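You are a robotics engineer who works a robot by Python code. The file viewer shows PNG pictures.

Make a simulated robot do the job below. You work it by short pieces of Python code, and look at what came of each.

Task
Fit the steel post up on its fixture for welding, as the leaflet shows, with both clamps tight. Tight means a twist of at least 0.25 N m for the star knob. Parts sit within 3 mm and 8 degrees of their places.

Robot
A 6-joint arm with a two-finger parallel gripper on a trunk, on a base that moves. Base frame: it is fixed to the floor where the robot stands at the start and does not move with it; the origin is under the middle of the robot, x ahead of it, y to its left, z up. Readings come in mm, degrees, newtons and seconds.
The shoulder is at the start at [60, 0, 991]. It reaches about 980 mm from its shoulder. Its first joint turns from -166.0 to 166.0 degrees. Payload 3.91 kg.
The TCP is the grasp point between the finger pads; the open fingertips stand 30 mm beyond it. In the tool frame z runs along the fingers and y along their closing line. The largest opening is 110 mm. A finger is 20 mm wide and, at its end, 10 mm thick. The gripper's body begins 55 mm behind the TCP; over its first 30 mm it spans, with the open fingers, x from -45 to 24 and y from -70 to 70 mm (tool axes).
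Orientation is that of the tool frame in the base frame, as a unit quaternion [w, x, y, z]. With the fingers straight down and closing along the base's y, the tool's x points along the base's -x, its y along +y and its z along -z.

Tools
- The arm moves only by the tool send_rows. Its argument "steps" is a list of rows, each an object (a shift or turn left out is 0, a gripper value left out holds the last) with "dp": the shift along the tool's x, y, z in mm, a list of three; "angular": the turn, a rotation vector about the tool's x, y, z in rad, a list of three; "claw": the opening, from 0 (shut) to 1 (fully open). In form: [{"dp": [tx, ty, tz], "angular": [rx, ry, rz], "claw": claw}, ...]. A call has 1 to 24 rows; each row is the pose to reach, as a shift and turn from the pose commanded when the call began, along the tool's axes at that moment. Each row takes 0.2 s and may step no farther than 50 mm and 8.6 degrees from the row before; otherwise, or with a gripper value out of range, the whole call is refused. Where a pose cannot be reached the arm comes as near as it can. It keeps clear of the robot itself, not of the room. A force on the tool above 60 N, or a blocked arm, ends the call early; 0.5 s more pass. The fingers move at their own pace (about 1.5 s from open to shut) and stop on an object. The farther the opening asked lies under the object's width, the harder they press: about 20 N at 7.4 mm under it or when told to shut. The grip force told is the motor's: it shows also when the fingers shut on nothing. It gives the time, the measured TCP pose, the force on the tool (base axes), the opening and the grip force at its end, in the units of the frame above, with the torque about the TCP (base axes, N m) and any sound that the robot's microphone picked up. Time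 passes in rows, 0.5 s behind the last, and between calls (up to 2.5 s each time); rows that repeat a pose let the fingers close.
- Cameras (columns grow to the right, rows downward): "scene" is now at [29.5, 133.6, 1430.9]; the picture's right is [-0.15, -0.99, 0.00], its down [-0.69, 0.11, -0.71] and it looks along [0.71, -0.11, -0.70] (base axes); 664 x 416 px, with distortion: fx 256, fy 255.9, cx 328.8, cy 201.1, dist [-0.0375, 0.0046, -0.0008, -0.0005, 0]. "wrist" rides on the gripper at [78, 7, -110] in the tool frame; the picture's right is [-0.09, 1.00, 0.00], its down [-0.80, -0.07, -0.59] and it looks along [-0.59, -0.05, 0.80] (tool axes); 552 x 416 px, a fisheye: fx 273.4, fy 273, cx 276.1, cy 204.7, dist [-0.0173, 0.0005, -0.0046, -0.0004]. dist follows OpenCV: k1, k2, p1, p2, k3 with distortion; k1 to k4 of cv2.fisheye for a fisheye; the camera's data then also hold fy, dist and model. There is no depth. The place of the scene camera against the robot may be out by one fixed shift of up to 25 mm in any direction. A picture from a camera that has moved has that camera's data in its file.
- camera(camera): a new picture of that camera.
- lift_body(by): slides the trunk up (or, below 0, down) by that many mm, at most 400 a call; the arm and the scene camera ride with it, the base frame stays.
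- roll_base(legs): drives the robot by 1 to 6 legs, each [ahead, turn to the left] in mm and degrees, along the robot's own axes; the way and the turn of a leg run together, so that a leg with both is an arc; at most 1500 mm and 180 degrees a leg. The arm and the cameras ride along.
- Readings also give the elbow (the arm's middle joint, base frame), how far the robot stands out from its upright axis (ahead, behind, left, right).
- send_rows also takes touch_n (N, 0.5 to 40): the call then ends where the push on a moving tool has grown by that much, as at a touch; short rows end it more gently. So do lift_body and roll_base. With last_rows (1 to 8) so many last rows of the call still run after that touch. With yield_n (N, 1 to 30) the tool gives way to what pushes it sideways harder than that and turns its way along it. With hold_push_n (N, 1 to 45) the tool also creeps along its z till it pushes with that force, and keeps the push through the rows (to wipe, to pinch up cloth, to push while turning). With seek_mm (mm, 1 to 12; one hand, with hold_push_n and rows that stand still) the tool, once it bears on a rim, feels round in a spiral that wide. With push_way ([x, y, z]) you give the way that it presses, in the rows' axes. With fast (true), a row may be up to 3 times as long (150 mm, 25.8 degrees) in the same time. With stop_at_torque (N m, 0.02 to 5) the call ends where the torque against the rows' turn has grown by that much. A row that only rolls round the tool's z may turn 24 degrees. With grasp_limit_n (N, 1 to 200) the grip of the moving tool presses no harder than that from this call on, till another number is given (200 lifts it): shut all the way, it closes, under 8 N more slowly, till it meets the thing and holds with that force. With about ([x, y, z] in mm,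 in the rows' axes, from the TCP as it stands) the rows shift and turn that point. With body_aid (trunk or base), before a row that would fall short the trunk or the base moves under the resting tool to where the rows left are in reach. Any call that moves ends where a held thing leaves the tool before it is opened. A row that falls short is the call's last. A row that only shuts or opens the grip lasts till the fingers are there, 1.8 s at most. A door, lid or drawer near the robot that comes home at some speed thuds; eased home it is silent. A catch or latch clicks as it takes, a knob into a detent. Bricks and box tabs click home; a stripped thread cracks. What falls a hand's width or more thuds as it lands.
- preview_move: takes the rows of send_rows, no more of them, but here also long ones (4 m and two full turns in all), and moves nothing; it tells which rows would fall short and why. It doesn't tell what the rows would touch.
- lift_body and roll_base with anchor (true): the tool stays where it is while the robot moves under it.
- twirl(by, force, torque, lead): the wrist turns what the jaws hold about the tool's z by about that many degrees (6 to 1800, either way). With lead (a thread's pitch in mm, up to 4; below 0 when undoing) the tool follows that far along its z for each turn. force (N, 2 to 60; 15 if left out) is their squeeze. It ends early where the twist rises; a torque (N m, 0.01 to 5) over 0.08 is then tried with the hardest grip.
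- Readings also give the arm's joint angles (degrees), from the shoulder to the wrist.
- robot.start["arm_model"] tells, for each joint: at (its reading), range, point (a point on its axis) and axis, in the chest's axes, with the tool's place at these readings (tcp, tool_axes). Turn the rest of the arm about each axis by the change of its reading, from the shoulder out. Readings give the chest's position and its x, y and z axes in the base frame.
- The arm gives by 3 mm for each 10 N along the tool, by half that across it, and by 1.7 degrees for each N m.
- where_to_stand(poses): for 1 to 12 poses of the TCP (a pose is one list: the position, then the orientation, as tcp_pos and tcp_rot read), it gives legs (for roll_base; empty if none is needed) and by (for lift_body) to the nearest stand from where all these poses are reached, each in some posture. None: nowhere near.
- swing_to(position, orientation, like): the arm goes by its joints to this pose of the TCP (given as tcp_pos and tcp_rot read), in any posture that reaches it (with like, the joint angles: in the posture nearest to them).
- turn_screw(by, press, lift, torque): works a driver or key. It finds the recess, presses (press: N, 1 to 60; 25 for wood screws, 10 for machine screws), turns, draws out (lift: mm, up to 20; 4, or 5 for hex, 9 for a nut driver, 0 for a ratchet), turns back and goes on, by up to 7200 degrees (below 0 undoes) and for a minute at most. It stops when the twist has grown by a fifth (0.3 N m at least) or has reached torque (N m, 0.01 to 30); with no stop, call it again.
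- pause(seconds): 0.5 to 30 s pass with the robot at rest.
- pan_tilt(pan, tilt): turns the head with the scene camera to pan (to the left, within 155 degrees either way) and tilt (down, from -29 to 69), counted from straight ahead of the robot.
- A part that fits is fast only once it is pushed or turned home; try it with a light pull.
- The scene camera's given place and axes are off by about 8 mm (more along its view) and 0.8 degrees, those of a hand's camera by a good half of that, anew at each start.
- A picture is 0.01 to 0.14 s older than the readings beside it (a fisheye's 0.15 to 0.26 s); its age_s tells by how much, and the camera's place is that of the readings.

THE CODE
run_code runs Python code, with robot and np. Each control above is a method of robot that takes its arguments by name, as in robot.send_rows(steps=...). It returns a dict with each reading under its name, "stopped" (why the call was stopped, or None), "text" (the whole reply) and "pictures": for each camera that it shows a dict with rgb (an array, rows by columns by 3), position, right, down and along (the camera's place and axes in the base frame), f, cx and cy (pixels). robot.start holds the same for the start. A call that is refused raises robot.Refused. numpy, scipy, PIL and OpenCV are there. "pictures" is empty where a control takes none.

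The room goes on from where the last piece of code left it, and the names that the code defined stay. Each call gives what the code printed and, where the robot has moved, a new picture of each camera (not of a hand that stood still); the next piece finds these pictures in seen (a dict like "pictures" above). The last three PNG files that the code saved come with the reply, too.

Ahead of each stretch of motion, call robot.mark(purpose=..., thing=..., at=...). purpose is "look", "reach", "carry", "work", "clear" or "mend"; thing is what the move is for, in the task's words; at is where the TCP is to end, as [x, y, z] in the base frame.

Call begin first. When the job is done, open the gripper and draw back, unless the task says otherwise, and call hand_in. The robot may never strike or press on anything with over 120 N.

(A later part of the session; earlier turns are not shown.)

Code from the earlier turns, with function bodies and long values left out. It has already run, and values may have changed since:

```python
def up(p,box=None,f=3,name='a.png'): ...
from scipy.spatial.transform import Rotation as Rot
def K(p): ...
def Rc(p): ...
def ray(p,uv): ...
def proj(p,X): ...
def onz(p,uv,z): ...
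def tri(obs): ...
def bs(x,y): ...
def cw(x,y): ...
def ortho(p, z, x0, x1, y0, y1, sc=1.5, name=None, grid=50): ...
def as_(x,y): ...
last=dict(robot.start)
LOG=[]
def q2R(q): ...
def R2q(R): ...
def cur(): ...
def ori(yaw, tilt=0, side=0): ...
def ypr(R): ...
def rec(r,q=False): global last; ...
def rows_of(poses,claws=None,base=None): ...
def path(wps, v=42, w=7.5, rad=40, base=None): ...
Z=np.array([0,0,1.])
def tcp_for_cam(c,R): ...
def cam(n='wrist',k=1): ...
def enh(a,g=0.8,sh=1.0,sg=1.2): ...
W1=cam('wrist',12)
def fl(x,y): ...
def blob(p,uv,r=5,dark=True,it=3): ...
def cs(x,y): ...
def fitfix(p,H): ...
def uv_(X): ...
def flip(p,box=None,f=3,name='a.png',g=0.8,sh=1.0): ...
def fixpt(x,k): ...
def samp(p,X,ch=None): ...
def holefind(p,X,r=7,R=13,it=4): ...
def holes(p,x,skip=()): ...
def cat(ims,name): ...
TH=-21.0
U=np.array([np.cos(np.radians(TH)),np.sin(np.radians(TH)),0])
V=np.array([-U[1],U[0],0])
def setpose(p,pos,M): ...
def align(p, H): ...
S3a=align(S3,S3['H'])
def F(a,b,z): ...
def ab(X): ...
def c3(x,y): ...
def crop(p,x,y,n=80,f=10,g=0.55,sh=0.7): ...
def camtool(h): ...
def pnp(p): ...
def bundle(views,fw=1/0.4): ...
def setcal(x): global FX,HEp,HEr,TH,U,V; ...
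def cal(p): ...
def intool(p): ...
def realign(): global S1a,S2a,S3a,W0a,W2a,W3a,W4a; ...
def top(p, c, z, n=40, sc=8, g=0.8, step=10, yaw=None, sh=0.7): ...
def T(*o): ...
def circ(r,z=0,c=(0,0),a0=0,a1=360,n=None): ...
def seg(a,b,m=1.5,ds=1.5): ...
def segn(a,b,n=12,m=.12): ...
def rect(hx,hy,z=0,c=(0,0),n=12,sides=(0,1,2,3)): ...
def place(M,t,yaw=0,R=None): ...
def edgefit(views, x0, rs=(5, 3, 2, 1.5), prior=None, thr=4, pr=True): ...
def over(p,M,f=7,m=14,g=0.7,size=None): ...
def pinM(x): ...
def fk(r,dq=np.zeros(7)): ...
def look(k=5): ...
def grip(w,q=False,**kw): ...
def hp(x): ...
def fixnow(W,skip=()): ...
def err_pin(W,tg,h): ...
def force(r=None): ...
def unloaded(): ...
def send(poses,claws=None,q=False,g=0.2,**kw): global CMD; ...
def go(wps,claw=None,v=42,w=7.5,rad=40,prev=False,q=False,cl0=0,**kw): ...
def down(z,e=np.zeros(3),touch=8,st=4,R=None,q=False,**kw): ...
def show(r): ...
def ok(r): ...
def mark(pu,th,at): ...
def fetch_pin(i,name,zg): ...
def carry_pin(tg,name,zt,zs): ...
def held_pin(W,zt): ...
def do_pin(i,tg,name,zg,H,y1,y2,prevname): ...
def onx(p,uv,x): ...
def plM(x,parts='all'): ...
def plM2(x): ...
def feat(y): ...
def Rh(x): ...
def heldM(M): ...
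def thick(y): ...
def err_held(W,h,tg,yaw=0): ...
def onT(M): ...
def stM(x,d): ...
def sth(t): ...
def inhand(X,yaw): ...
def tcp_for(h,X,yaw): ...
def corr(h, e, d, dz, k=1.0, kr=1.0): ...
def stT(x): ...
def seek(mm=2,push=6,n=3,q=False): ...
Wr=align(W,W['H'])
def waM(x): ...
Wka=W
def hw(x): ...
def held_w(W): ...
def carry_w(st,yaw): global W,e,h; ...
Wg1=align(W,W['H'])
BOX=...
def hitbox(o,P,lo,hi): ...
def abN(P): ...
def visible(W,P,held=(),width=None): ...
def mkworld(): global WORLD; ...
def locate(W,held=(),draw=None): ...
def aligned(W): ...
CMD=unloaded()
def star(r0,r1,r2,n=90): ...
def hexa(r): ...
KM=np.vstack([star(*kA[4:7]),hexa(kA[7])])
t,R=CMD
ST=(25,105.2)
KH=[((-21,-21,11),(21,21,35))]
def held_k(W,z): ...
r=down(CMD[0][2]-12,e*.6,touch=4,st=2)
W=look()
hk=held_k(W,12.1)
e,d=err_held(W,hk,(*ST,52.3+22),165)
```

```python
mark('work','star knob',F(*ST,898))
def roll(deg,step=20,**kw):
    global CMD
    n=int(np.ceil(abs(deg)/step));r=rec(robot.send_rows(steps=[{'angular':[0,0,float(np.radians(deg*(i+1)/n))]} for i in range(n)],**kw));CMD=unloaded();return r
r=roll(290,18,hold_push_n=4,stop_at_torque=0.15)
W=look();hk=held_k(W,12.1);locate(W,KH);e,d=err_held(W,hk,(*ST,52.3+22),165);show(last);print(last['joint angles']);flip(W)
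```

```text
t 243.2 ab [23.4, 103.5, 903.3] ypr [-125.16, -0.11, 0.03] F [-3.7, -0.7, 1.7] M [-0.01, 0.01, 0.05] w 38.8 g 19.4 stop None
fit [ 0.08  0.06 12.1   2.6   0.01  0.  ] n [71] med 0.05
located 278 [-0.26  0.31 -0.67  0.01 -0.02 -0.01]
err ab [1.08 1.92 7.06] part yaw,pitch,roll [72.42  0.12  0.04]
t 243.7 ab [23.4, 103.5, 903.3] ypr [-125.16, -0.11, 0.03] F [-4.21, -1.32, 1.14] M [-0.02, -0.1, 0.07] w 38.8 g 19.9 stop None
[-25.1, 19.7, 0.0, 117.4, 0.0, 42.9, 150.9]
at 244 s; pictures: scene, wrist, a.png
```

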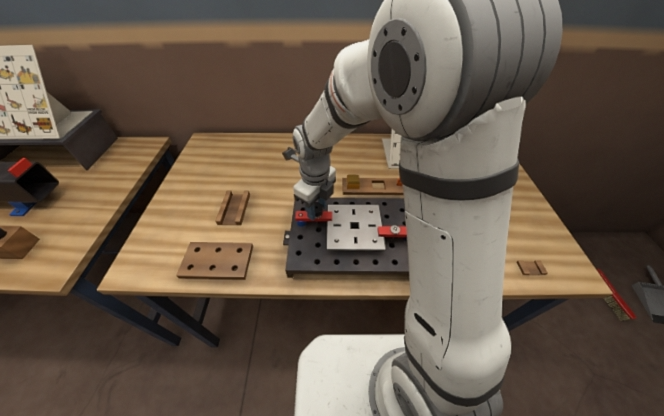

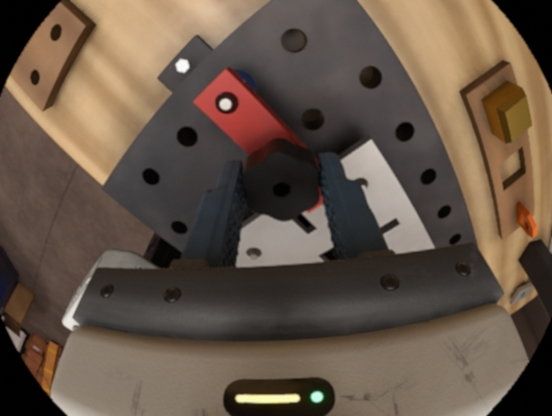

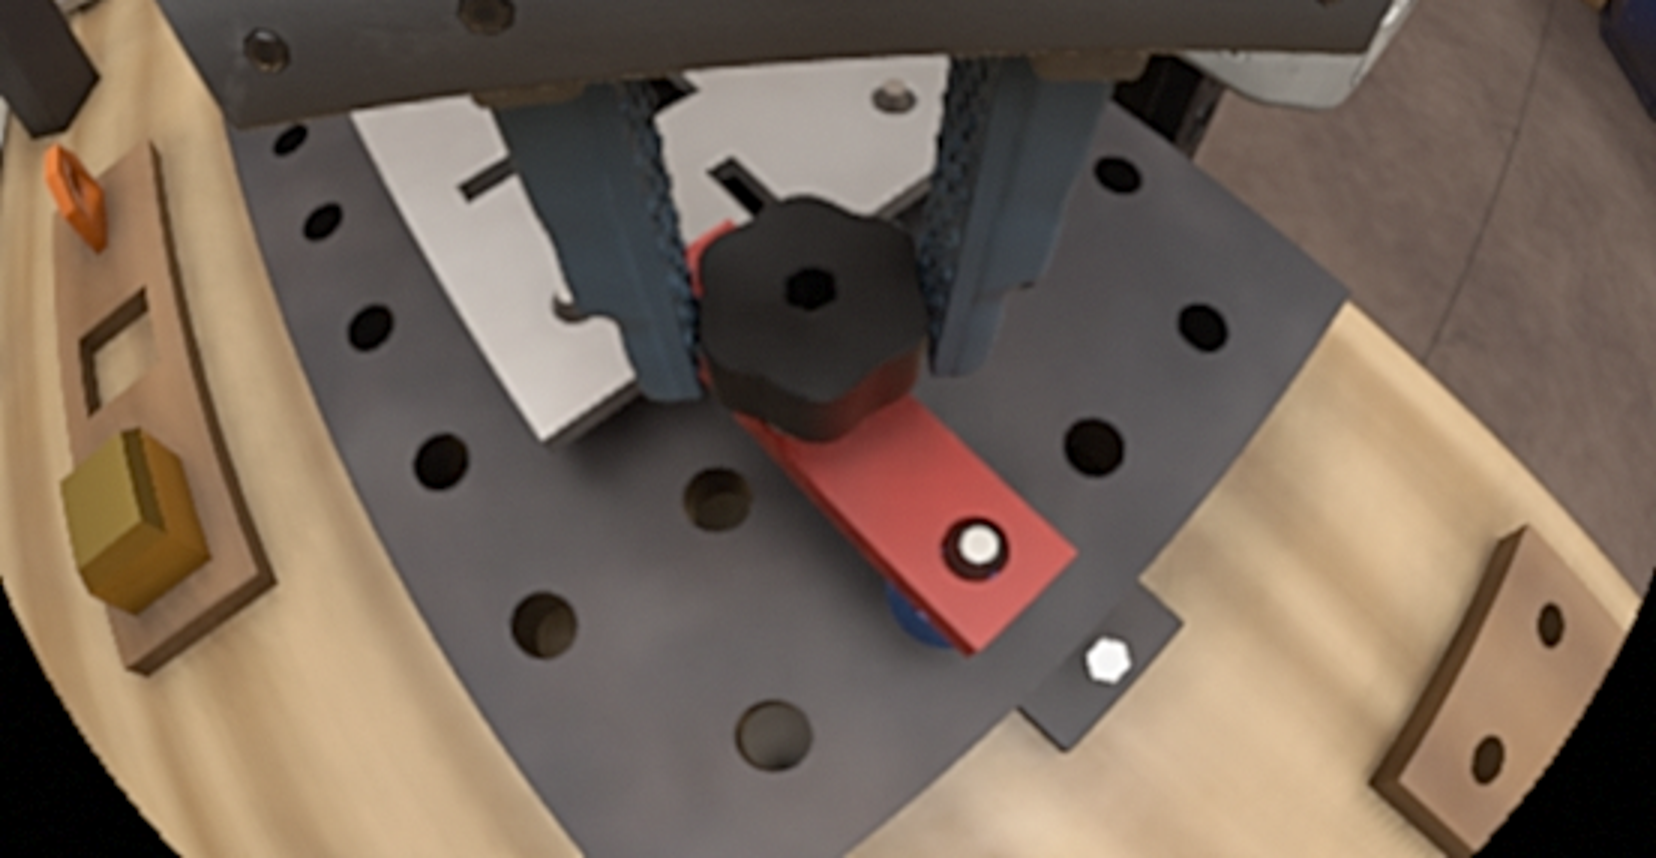

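```python
W=cal(cam('wrist',16));locate(W,KH,'b.png')
prev=[r for r in LOG if r.get('pictures') and 'wrist' in r['pictures']]
print(len(prev))
x=edgefit([(intool(W),heldM(KM[(abs(KM[:,1])<15.5)]))],hk,rs=(3,2,1.5),prior=[9,9,2,20,20,.1],thr=1.5)
cat([over(intool(W),heldM(KM)(hk),size=700,g=.5,m=25),over(intool(W),heldM(KM)(x),size=700,g=.5,m=25)],'a.png')
```

```text
located 278 [-0.27  0.31 -0.69  0.01 -0.02 -0.01]
0
fit [-0.01 -0.17 12.36  0.98  0.67  0.  ] n [73] med 0.05
at 244 s; pictures: b.png, a.png
```

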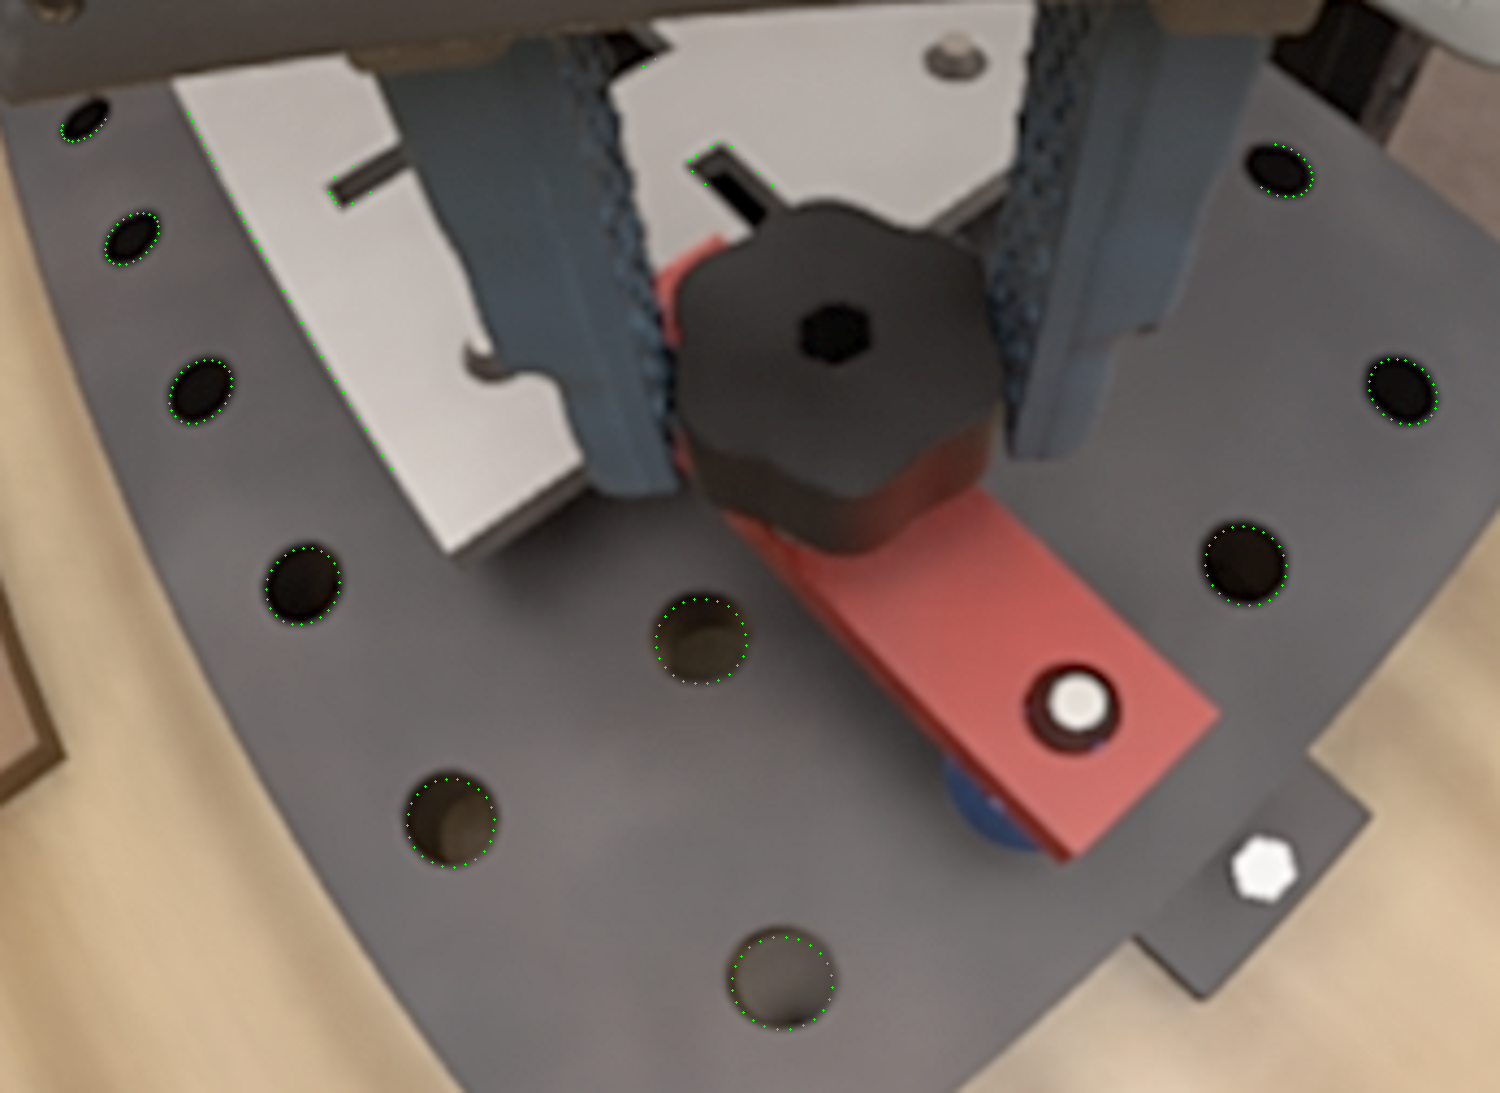

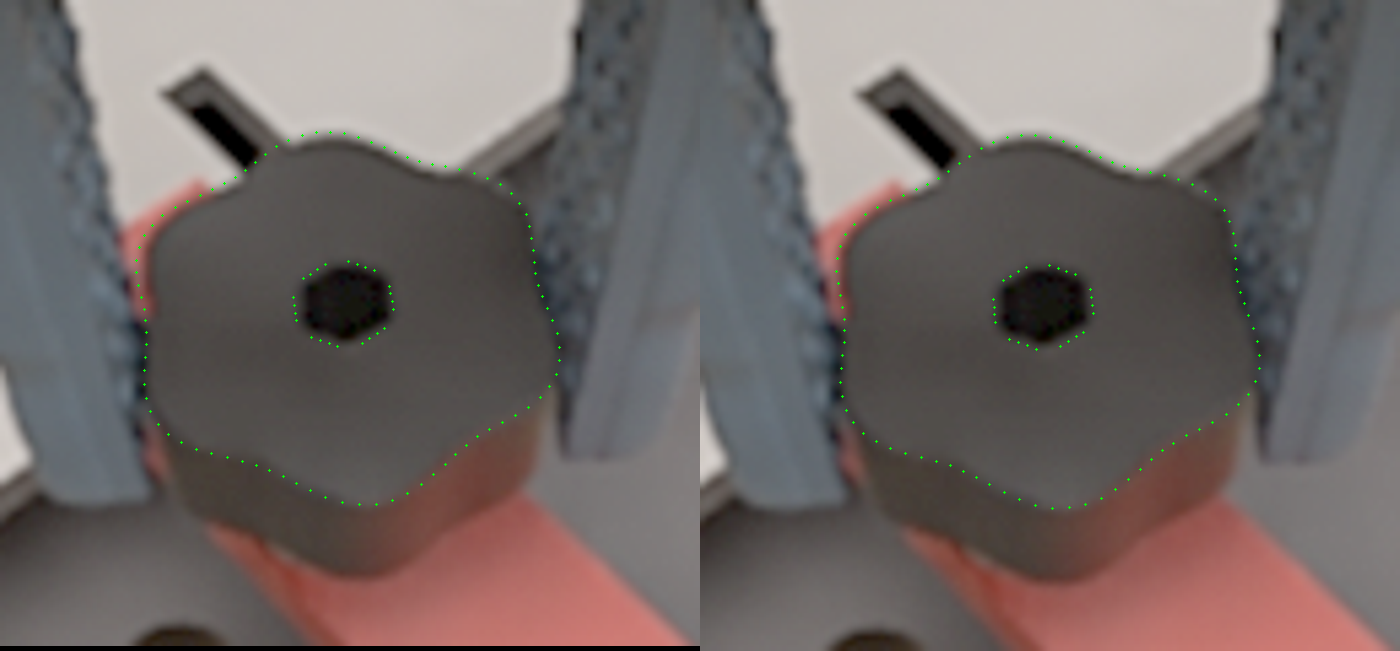

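```python
def back(X,deg,w=48):
    global CMD
    t,R=CMD;dp=[float(a) for a in R.inv().apply(X-t)];n=int(np.ceil(abs(deg)/23))
    rows=[{'claw':w/110},{'dp':dp,'claw':w/110}]+[{'dp':dp,'angular':[0,0,float(-np.radians(deg*(i+1)/n))]} for i in range(n)]
    r=rec(robot.send_rows(steps=rows));CMD=(X,R*Rot.from_rotvec([0,0,-np.radians(deg)]));return r
print(ab(CMD[0]))
r=back(F(24.7,104.6,903),220)
W=look();locate(W,KH);t,R=W['tcp'];e=fixpt(W['fx'],(*ST,50))-(t+R.apply([0,0,22]));print('axis err',e@U,e@V)
hk=held_k(W,12.1);err_held(W,hk,(*ST,52.3+22),165)
```

```text
[ 23.88 103.76 902.79]
t 247.3 ab [26.3, 106.3, 904.0] ypr [95.33, -0.18, 0.14] F [0.4, -0.3, -0.7] M [-0.01, -0.01, 0.0] w 47.9 g 0.0 stop None
located 286 [-0.06  0.41  0.37 -0.15  0.01  0.01]
axis err -1.1269961255539462 -0.7481726245002432
fit [-0.87  1.55 12.1  20.52  0.   -0.  ] n [71] med 0.17
err ab [ 0.48 -1.51  7.33] part yaw,pitch,roll [-49.16   0.13   0.19]
at 248 s; pictures: scene, wrist
```

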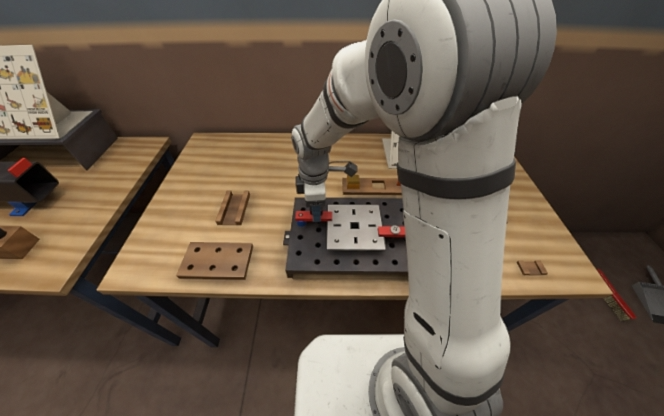

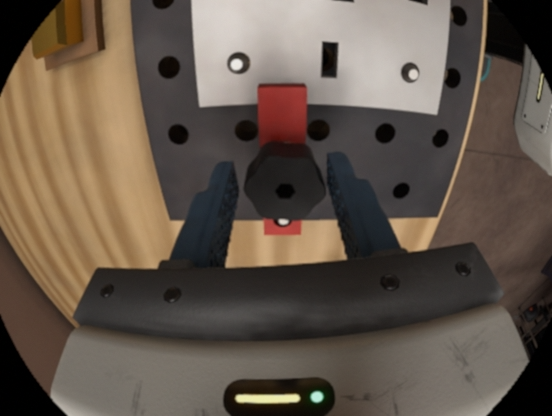

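```python
t,R=CMD;r=send([(t+np.r_[e[:2],0],R)]*2,[0,0],g=0)
r=rec(robot.twirl(by=1800,force=20,torque=0.35,lead=1.25));CMD=unloaded();print(last['joint angles'])
W=look();locate(W,KH);flip(W)
```

```text
t 249.1 ab [25.2, 104.5, 903.7] ypr [95.17, -0.21, 0.3] F [-1.4, -0.8, -0.8] M [-0.02, 0.01, -0.01] w 38.8 g 20.2 stop None
t 305.9 ab [23.5, 104.9, 895.9] ypr [25.83, -0.22, 0.12] F [-0.04, 0.4, 0.29] M [0.02, 0.01, 0.03] w 59.0 g 0.2 stop the twist at the wrist rose to the torque asked for
   > fingers rolled: 1365.0
   > strokes: 10
   > stopped: the twist at the wrist rose to the torque asked for
[-25.1, 20.7, 0.0, 117.5, 0.2, 42.1, -0.3]
located 403 [-0.49  0.51 -0.56 -0.14 -0.04  0.01]
at 306 s; pictures: scene, wrist, a.png
```

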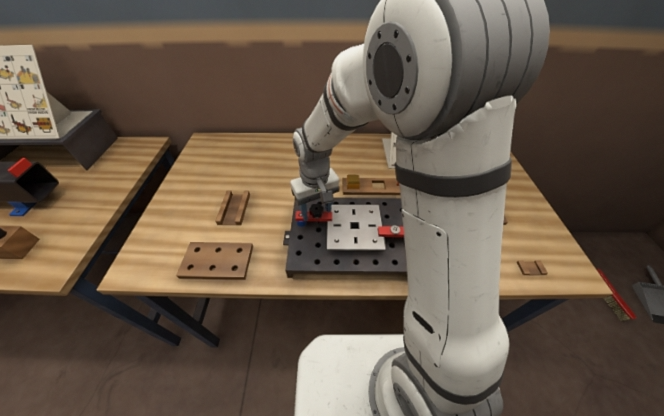

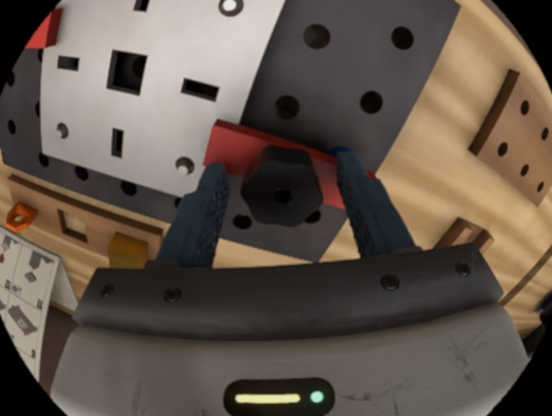

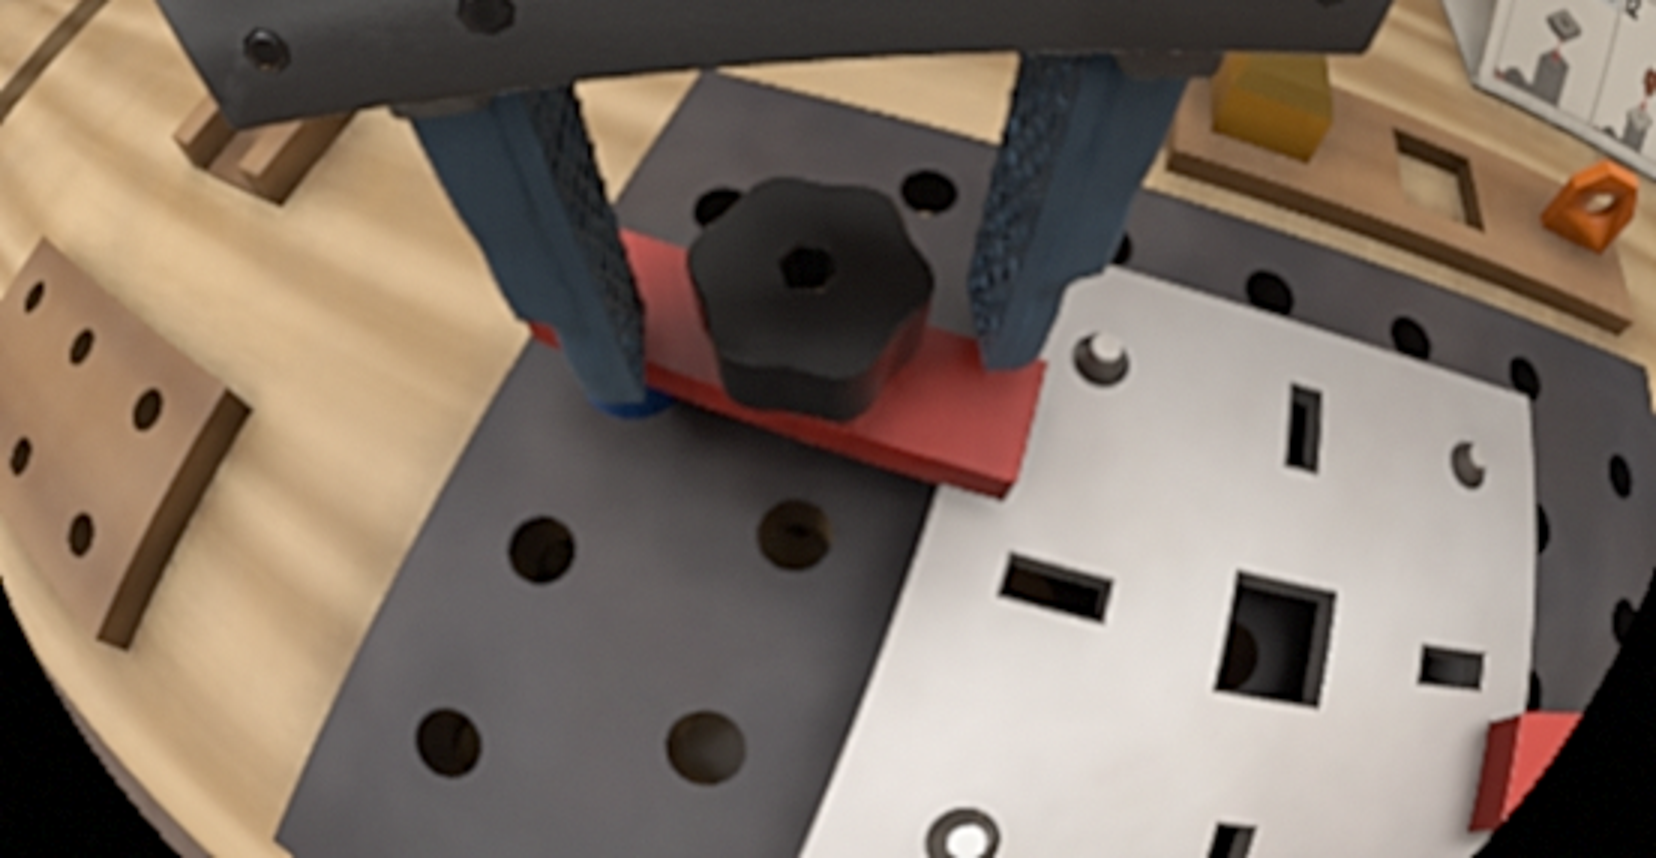

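```python
Wk1=aligned(W)
for z in (884,886,888,890):print(ab(onz(Wk1,fl(808,268),z)))
x=edgefit([(Wk1,onT(KM))],[25,105,887,-14],rs=(4,3,2,1.5),thr=2);over(Wk1,onT(KM)(x),size=500,g=.5).save('a.png')
print('knob A top',T((Wg1,fl(1390,702)),(Wka,fl(656,692)),(S3a,(457.5,264.2))),T((Wg1,fl(1390,702)),(W2a,fl(635,767))))
```

```text
[ 27.71 106.33 884.  ]
[ 26.46 105.81 886.  ]
[ 25.21 105.29 888.  ]
[ 23.95 104.77 890.  ]
fit [ 25.1  105.42 887.92 -19.07] n [111] med 0.26
knob A top (array([ -94.73, -276.51,  802.13]), array([1.1, 1.2, 0.5])) (array([ -95.59, -277.14,  802.84]), array([0.2, 0.1]))
at 306 s; pictures: a.png
```

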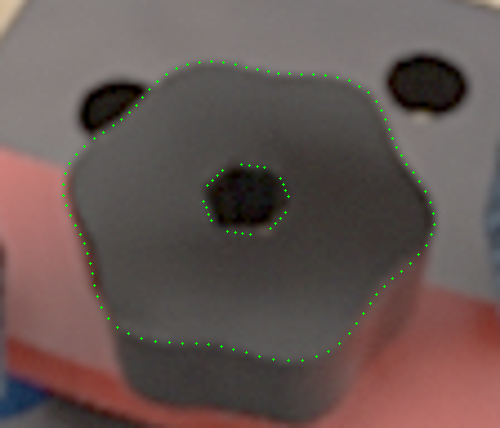

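```python
BOX.append(((4,84,862),(46,126,889)))
mark('clear','star knob',CMD[0]+Z*45)
gK=F(-95.0,-276.8,815);mark('reach','second star knob',gK)
ok(go([(np.r_[CMD[0][:2],945],None),(gK+Z*115,ori(TH+44.4)),(gK+Z*30,None)],rad=35,claw=54,cl0=3))
W=look()
xk=edgefit([(W,onT(KM))],[-95,-276.8,803,44.4],rs=(7,5,3,2,1.5),prior=[9,9,.3,9]);over(W,onT(KM)(xk),size=500).save('b.png')
e=F(*xk[:3])-cur()[0];print(e);assert np.hypot(*e[:2])<4
ok(go([(np.r_[(CMD[0]+e*.7)[:2],835],None),(np.r_[(CMD[0]+e*.7)[:2],816],None)],v=16))
r=grip(0);assert 37<r['width']<41
zk=cur()[0][2]-803.2
ST=(-25,-105.1);mark('carry','second star knob',F(*ST,905))
ok(go([(np.r_[CMD[0][:2],925],ori(TH+75)),(F(*ST,940),ori(TH+137)),(F(*ST,904+zk),None)],rad=35,v=36))
W=look();hk=held_k(W,zk);locate(W,KH,'a.png');e,d=err_held(W,hk,(*ST,52.3+23),137);print(last['joint angles'])
```

```text
t 309.9 ab [-94.6, -277.9, 845.2] ypr [44.55, -0.0, 0.0] F [0.7, 0.1, 0.9] M [-0.01, -0.01, 0.01] w 53.9 g 0.1 stop None
fit [ -93.75 -276.    797.38   44.24] n [112] med 0.19
[  1.33   1.68 -48.02]
t 311.6 ab [-92.8, -275.2, 816.6] ypr [44.55, -0.0, 0.0] F [-0.2, -0.3, 0.5] M [-0.02, -0.01, 0.01] w 53.9 g 0.0 stop None
t 312.8 ab [-92.7, -275.2, 816.3] ypr [44.55, -0.0, 0.0] F [-0.28, 0.0, 0.42] M [0.01, 0.02, -0.03] w 39.2 g 19.9 stop None
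t 316.3 ab [-23.7, -106.2, 917.5] ypr [137.32, 0.17, 0.38] F [0.9, 0.3, 0.0] M [0.0, 0.01, 0.03] w 39.2 g 19.7 stop None
fit [ 2.67  0.09 13.1   6.59  0.01  0.  ] n [70] med 0.12
located 451 [-0.37 -0.84 -0.35  0.01  0.01 -0.02]
err ab [-3.25  2.3  -4.85] part yaw,pitch,roll [ 6.75 -0.1   0.31]
[2.8, 7.9, 0.0, 132.0, -0.3, 40.4, -139.3]
at 317 s; pictures: scene, wrist, b.png, a.png
```

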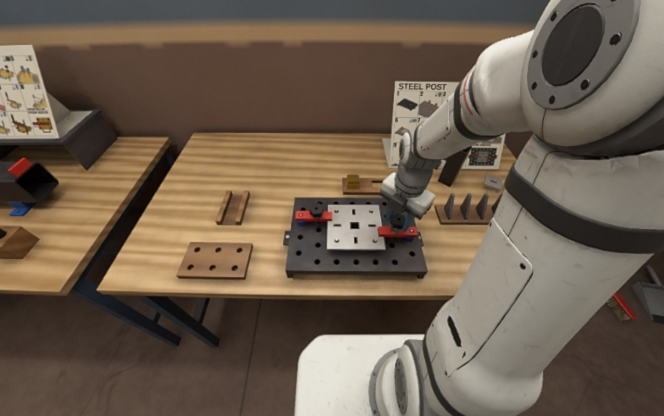

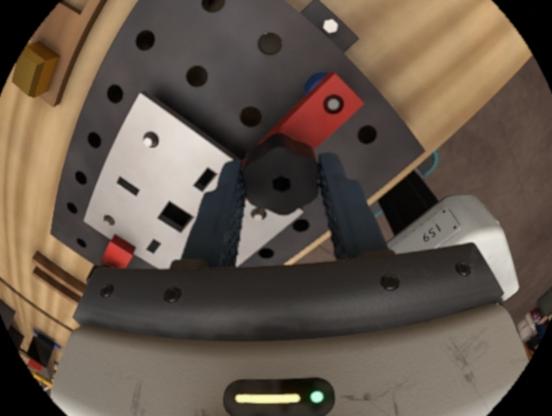

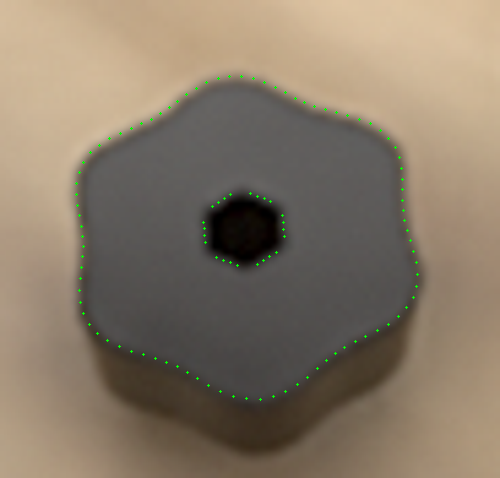

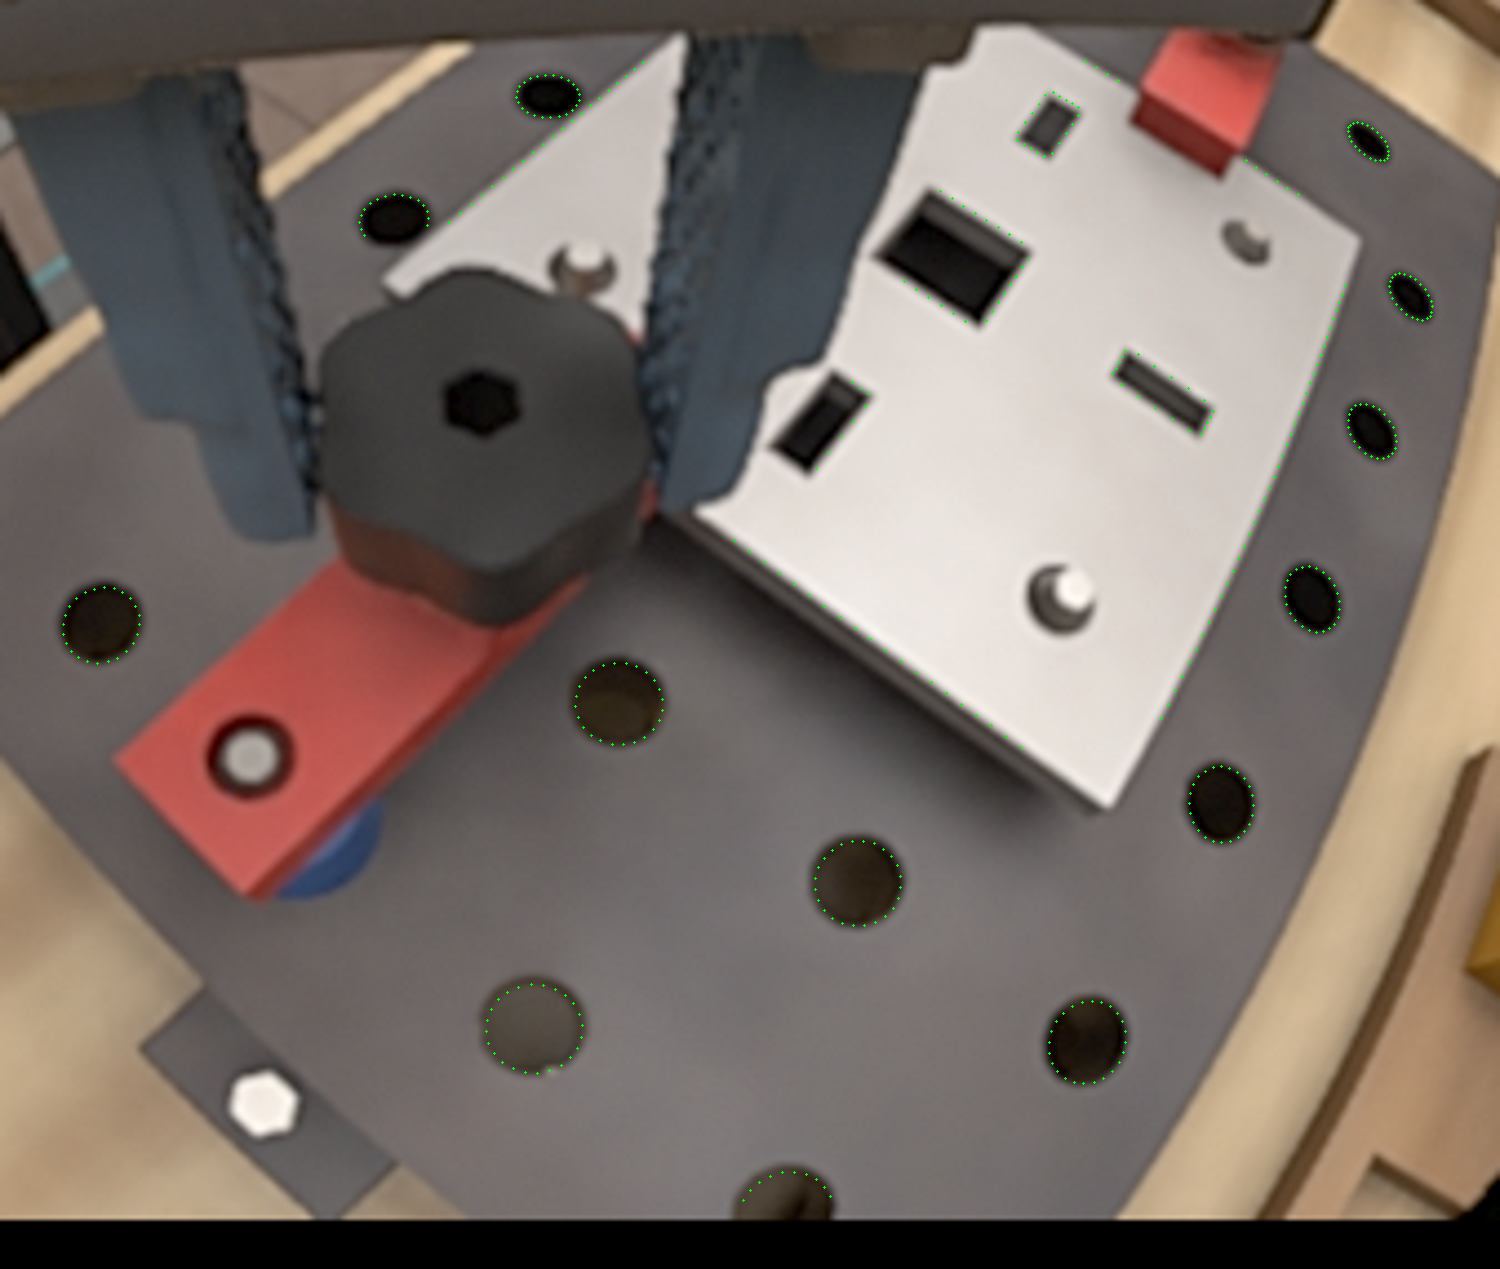

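```python
hk=held_k(W,12.4);e,d=err_held(W,hk,(*ST,52.3+23.5),137)
ok(go([(CMD[0]+np.r_[e[:2]*.85,e[2]+2.5],None)],v=8))
W=look();locate(W,KH);e,d=err_held(W,hk,(*ST,52.3+23.5),137)
r=down(CMD[0][2]-13,e*.6,touch=4,st=2)
W=look();hk=held_k(W,12.4);locate(W,KH);e,d=err_held(W,hk,(*ST,52.3+23.5),137);show(last)
```

```text
fit [ 2.46  0.19 12.4  -0.41  0.   -0.  ] n [57] med 0.09
err ab [-3.04  2.22 -5.05] part yaw,pitch,roll [-0.25 -0.07  0.32]
t 317.4 ab [-25.2, -103.8, 914.2] ypr [137.17, 0.07, 0.32] F [-0.1, 0.2, -0.4] M [-0.02, 0.0, 0.01] w 39.2 g 20.2 stop None
located 450 [ 0.46 -0.54 -0.5  -0.03  0.01 -0.04]
err ab [-0.78  0.27 -1.88] part yaw,pitch,roll [-0.22 -0.07  0.32]
t 319.5 ab [-28.1, -103.5, 908.0] ypr [137.17, 0.07, 0.32] F [0.0, 0.0, 1.1] M [0.02, -0.02, -0.02] w 39.2 g 20.4 stop stopped in row 6: the force on the tool changed by as much as was asked; the commanded pose now lies on the row's line, as far along as the tool got
   > stopped in row 6: the force on the tool changed by as much as was asked; the commanded pose now lies on the row's line, as far along as the tool got
fit [ 3.05 -0.01 12.4   9.21  0.    0.  ] n [60] med 0.15
located 446 [-1.15 -0.   -0.1   0.    0.01 -0.06]
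err ab [-0.19  0.16  4.86] part yaw,pitch,roll [ 9.38 -0.12  0.3 ]
t 320.1 ab [-28.1, -103.5, 908.0] ypr [137.17, 0.07, 0.32] F [-0.46, 0.53, 0.51] M [0.05, 0.02, -0.03] w 39.2 g 20.2 stop None
at 320 s; pictures: scene, wrist
```

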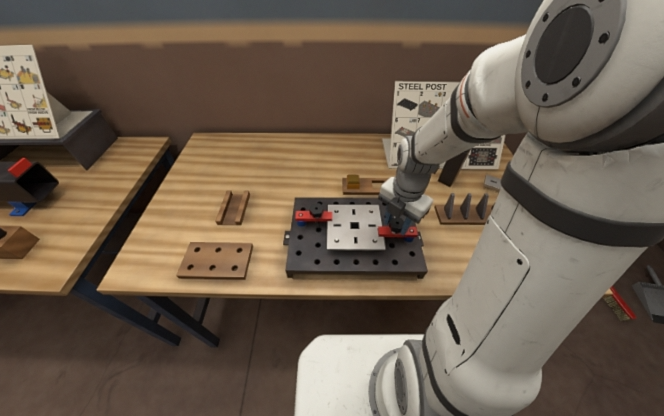

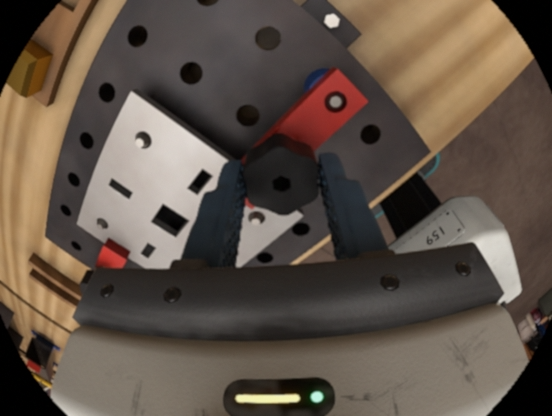

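```python
mark('work','second star knob',F(*ST,899))
try: r=roll(290,18,hold_push_n=4,stop_at_torque=0.15,about=[3.0,0,0])
except robot.Refused as ex:
    print(ex);r=roll(203,8.5,hold_push_n=4,stop_at_torque=0.15,about=[3.0,0,0])
W=look();hk=held_k(W,12.4);locate(W,KH);e,d=err_held(W,hk,(*ST,52.3+23.5),137);show(last);print(last['joint angles'])
```

```text
t 323.9 ab [-28.1, -106.4, 906.0] ypr [-153.02, -0.12, -0.11] F [-1.4, 2.5, 3.9] M [-0.01, 0.02, 0.06] w 39.2 g 19.6 stop None
fit [ 2.51 -0.28 12.4   0.31  0.   -0.  ] n [54] med 0.09
located 420 [-0.64 -0.2  -0.87  0.1   0.02 -0.2 ]
err ab [ 0.63 -0.29  6.33] part yaw,pitch,roll [70.19  0.12  0.01]
t 324.4 ab [-28.1, -106.4, 906.0] ypr [-153.02, -0.11, 0.01] F [-1.46, 2.3, 3.08] M [0.02, 0.01, 0.07] w 39.2 g 19.6 stop None
[3.1, 8.6, 0.0, 133.5, 0.2, 37.9, 150.3]
at 324 s; pictures: scene, wrist
```

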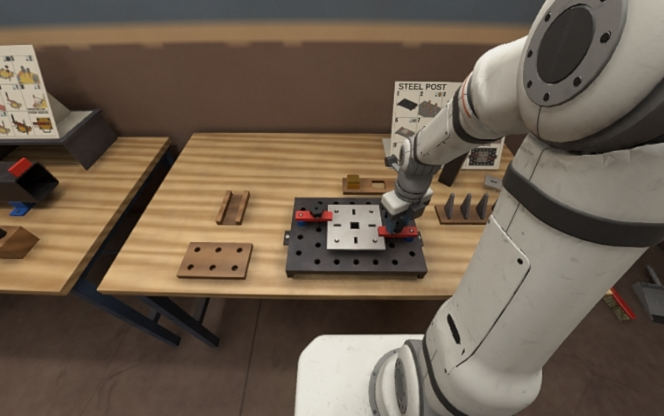

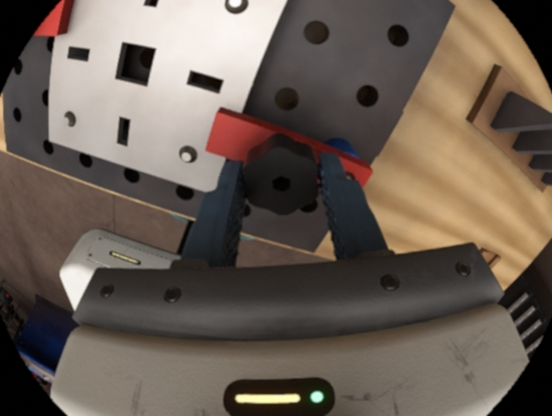

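```python
r=back(F(-25.6,-105.6,905),220,50)
W=look();locate(W,KH);t,R=W['tcp'];e=fixpt(W['fx'],(*ST,50))-(t+R.apply([0,0,22]));print('axis err',e@U,e@V);assert np.hypot(*e[:2])<3
t,R=CMD;r=send([(t+np.r_[e[:2],0],R)]*2,[0,0],g=0)
r=rec(robot.twirl(by=1800,force=20,torque=0.35,lead=1.25));CMD=unloaded();print(last['joint angles'])
W=look();locate(W,KH);flip(W);Wk2=aligned(W)
```

```text
t 328.1 ab [-24.5, -104.8, 905.5] ypr [67.39, 0.03, 0.36] F [0.5, 0.2, -0.3] M [-0.01, -0.03, -0.04] w 49.8 g 0.0 stop None
located 233 [-0.15  0.31 -0.12 -0.06 -0.    0.  ]
axis err -0.8727343422680459 -0.08078241770434395
t 329.5 ab [-25.3, -105.0, 906.3] ypr [67.13, 0.13, 0.32] F [-1.2, 0.3, 0.5] M [0.02, 0.02, -0.02] w 38.5 g 19.7 stop None
t 377.5 ab [-25.6, -105.9, 901.7] ypr [21.94, -0.8, 0.12] F [-0.28, -0.37, 0.37] M [-0.03, 0.01, 0.01] w 59.0 g 0.1 stop the twist at the wrist rose to the torque asked for
   > fingers rolled: 1159.0
   > strokes: 9
   > stopped: the twist at the wrist rose to the torque asked for
[2.7, 9.9, 0.0, 132.9, -0.4, 37.9, -23.7]
located 380 [-0.98 -1.42  0.94 -0.01  0.02  0.02]
at 378 s; pictures: scene, wrist, a.png
```

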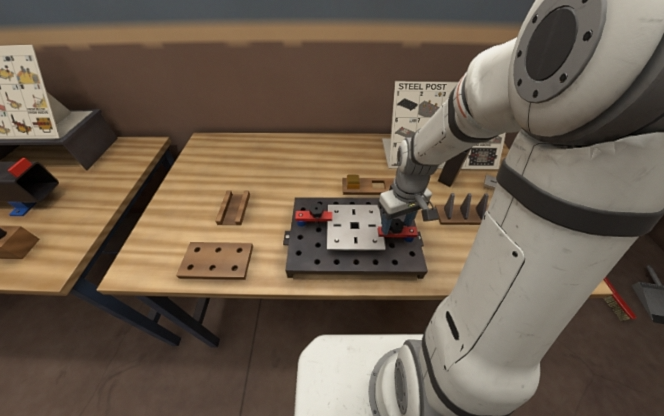

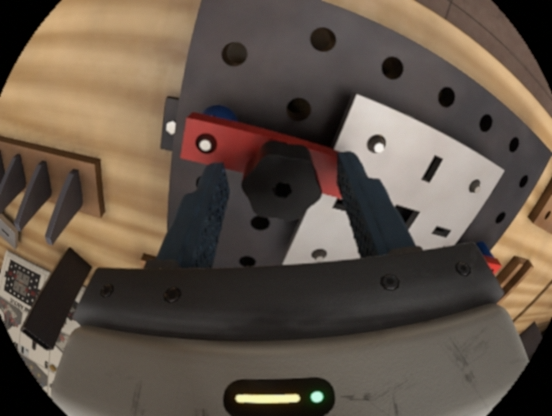

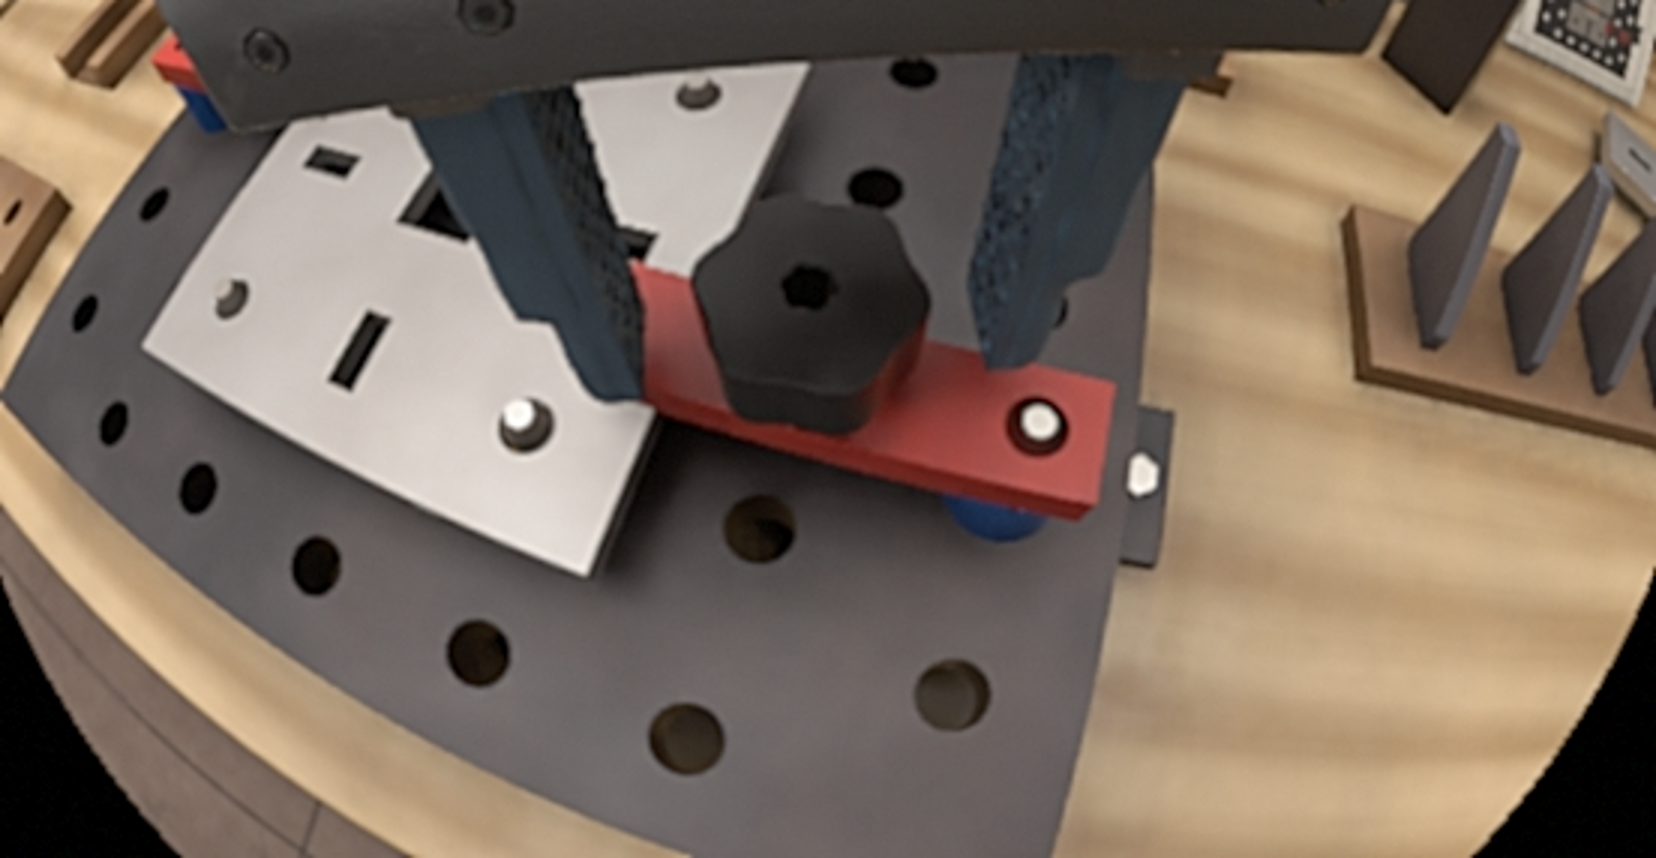

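```python
for z in (886,888,890):print(ab(onz(Wk2,fl(808,287),z)))
x1=edgefit([(Wk2,onT(KM))],[-25,-105,888,-17],rs=(4,3,2,1.5),thr=2)
r=grip(0)
r=roll(12,2,stop_at_torque=0.36)
W=look();show(last);locate(W,KH);x2=edgefit([(aligned(W),onT(KM))],x1,rs=(4,3,2,1.5),thr=2);over(aligned(W),onT(KM)(x2),size=500,g=.5).save('a.png')
```

```text
[ -23.62 -103.57  886.  ]
[ -24.83 -103.97  888.  ]
[ -26.03 -104.36  890.  ]
fit [ -24.49 -103.9   887.18  -23.74] n [111] med 0.24
t 379.0 ab [-25.5, -105.8, 901.9] ypr [21.93, -0.8, 0.0] F [0.07, -0.06, 0.22] M [-0.04, 0.21, 0.06] w 38.0 g 20.1 stop None
t 379.9 ab [-25.3, -105.8, 901.9] ypr [20.79, -1.03, -0.12] F [0.2, 0.7, -0.1] M [0.06, -0.08, -0.26] w 38.2 g 20.2 stop stopped in row 3: the torque grew by the amount asked; the commanded pose is now the measured one
   > stopped in row 3: the torque grew by the amount asked; the commanded pose is now the measured one
t 380.4 ab [-25.3, -105.8, 901.9] ypr [20.9, -0.69, -0.0] F [0.27, 0.04, 0.66] M [0.04, 0.14, -0.3] w 37.8 g 20.1 stop None
located 399 [-0.99 -1.14  1.19  0.12  0.01  0.02]
fit [ -23.72 -103.89  886.06  -22.6 ] n [109] med 0.32
at 380 s; pictures: scene, wrist, a.png
```

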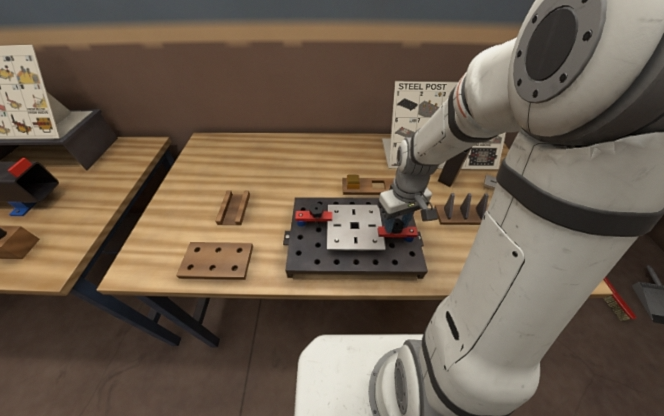

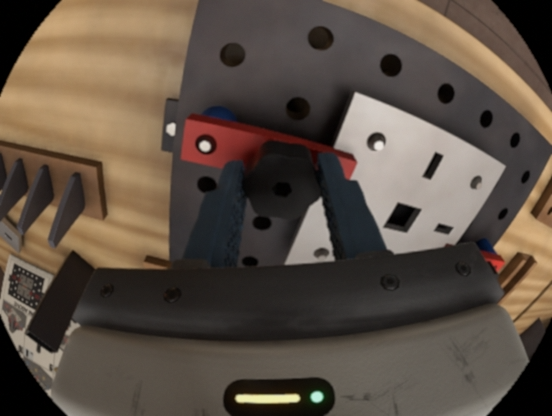

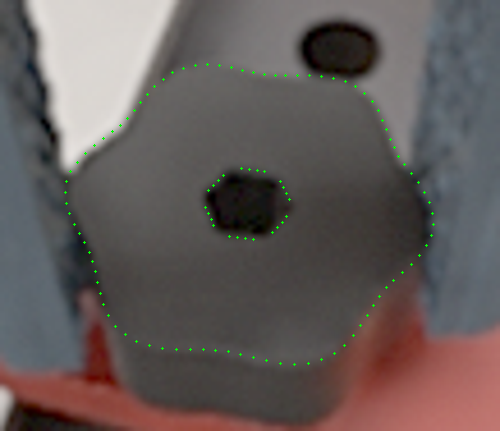

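```python
r=roll(1.5,.75)
for _ in range(4):
    if r['moment'][2]>0.36:break
    r=roll(1.0,.5)
```

```text
t 381.1 ab [-25.3, -105.8, 901.9] ypr [20.79, -0.8, 0.11] F [-0.7, 0.2, 0.8] M [0.05, -0.07, 0.44] w 37.8 g 20.1 stop None
at 381 s; pictures: scene, wrist
```

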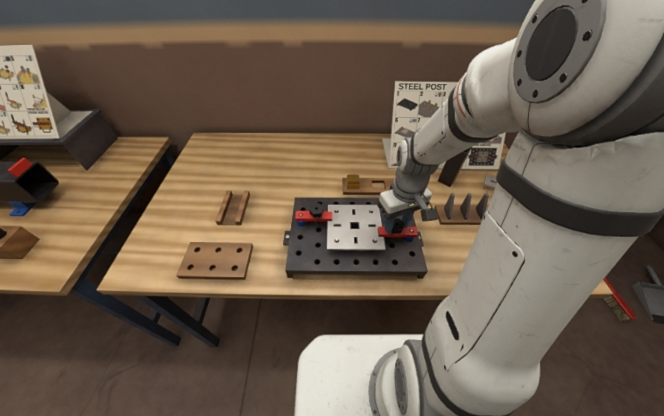

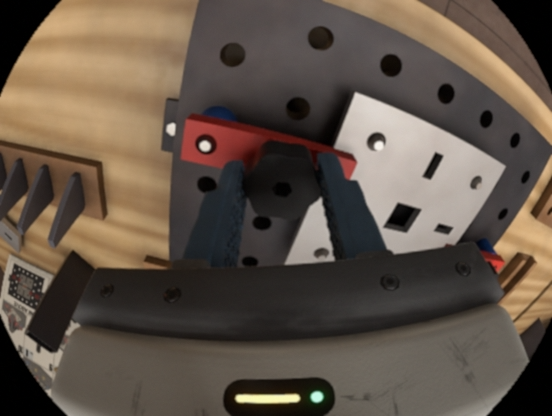

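```python
BOX.append(((-46,-126,862),(-4,-84,889)))
print('block top',T((W3a,fl(368,349)),(Wr,fl(1398,141)),(S1a,cs(1057,222))))
print('block base',T((W3a,fl(424,413)),(Wr,fl(1362,227)),(Wk1,fl(1310,161))))
print('rack',T((W3a,fl(341,454)),(Wr,fl(1268,133)),(Wk1,fl(1168,145))))
cBl=F(212,-21,0)
cat([top(p,cBl,820,40,6) for p in(W3a,Wr,S3a)],'a.png')
cP=F(252,-345,0)
cat([top(p,cP,780,50,5,g=.55) for p in(W3a,W2a,S1a)],'b.png')
cat([top(p,cP,930,50,5,g=.45) for p in(cal(W1),S2a,S1a)],'c.png')
```

```text
block top (array([222.  ,  -8.6 , 818.93]), array([1. , 1.4, 0.5]))
block base (array([194.44, -31.67, 795.78]), array([1. , 2.3, 1.2]))
rack (array([181.8 ,  26.17, 789.18]), array([0.8, 0.4, 0.9]))
at 381 s; pictures: a.png, b.png, c.png
```

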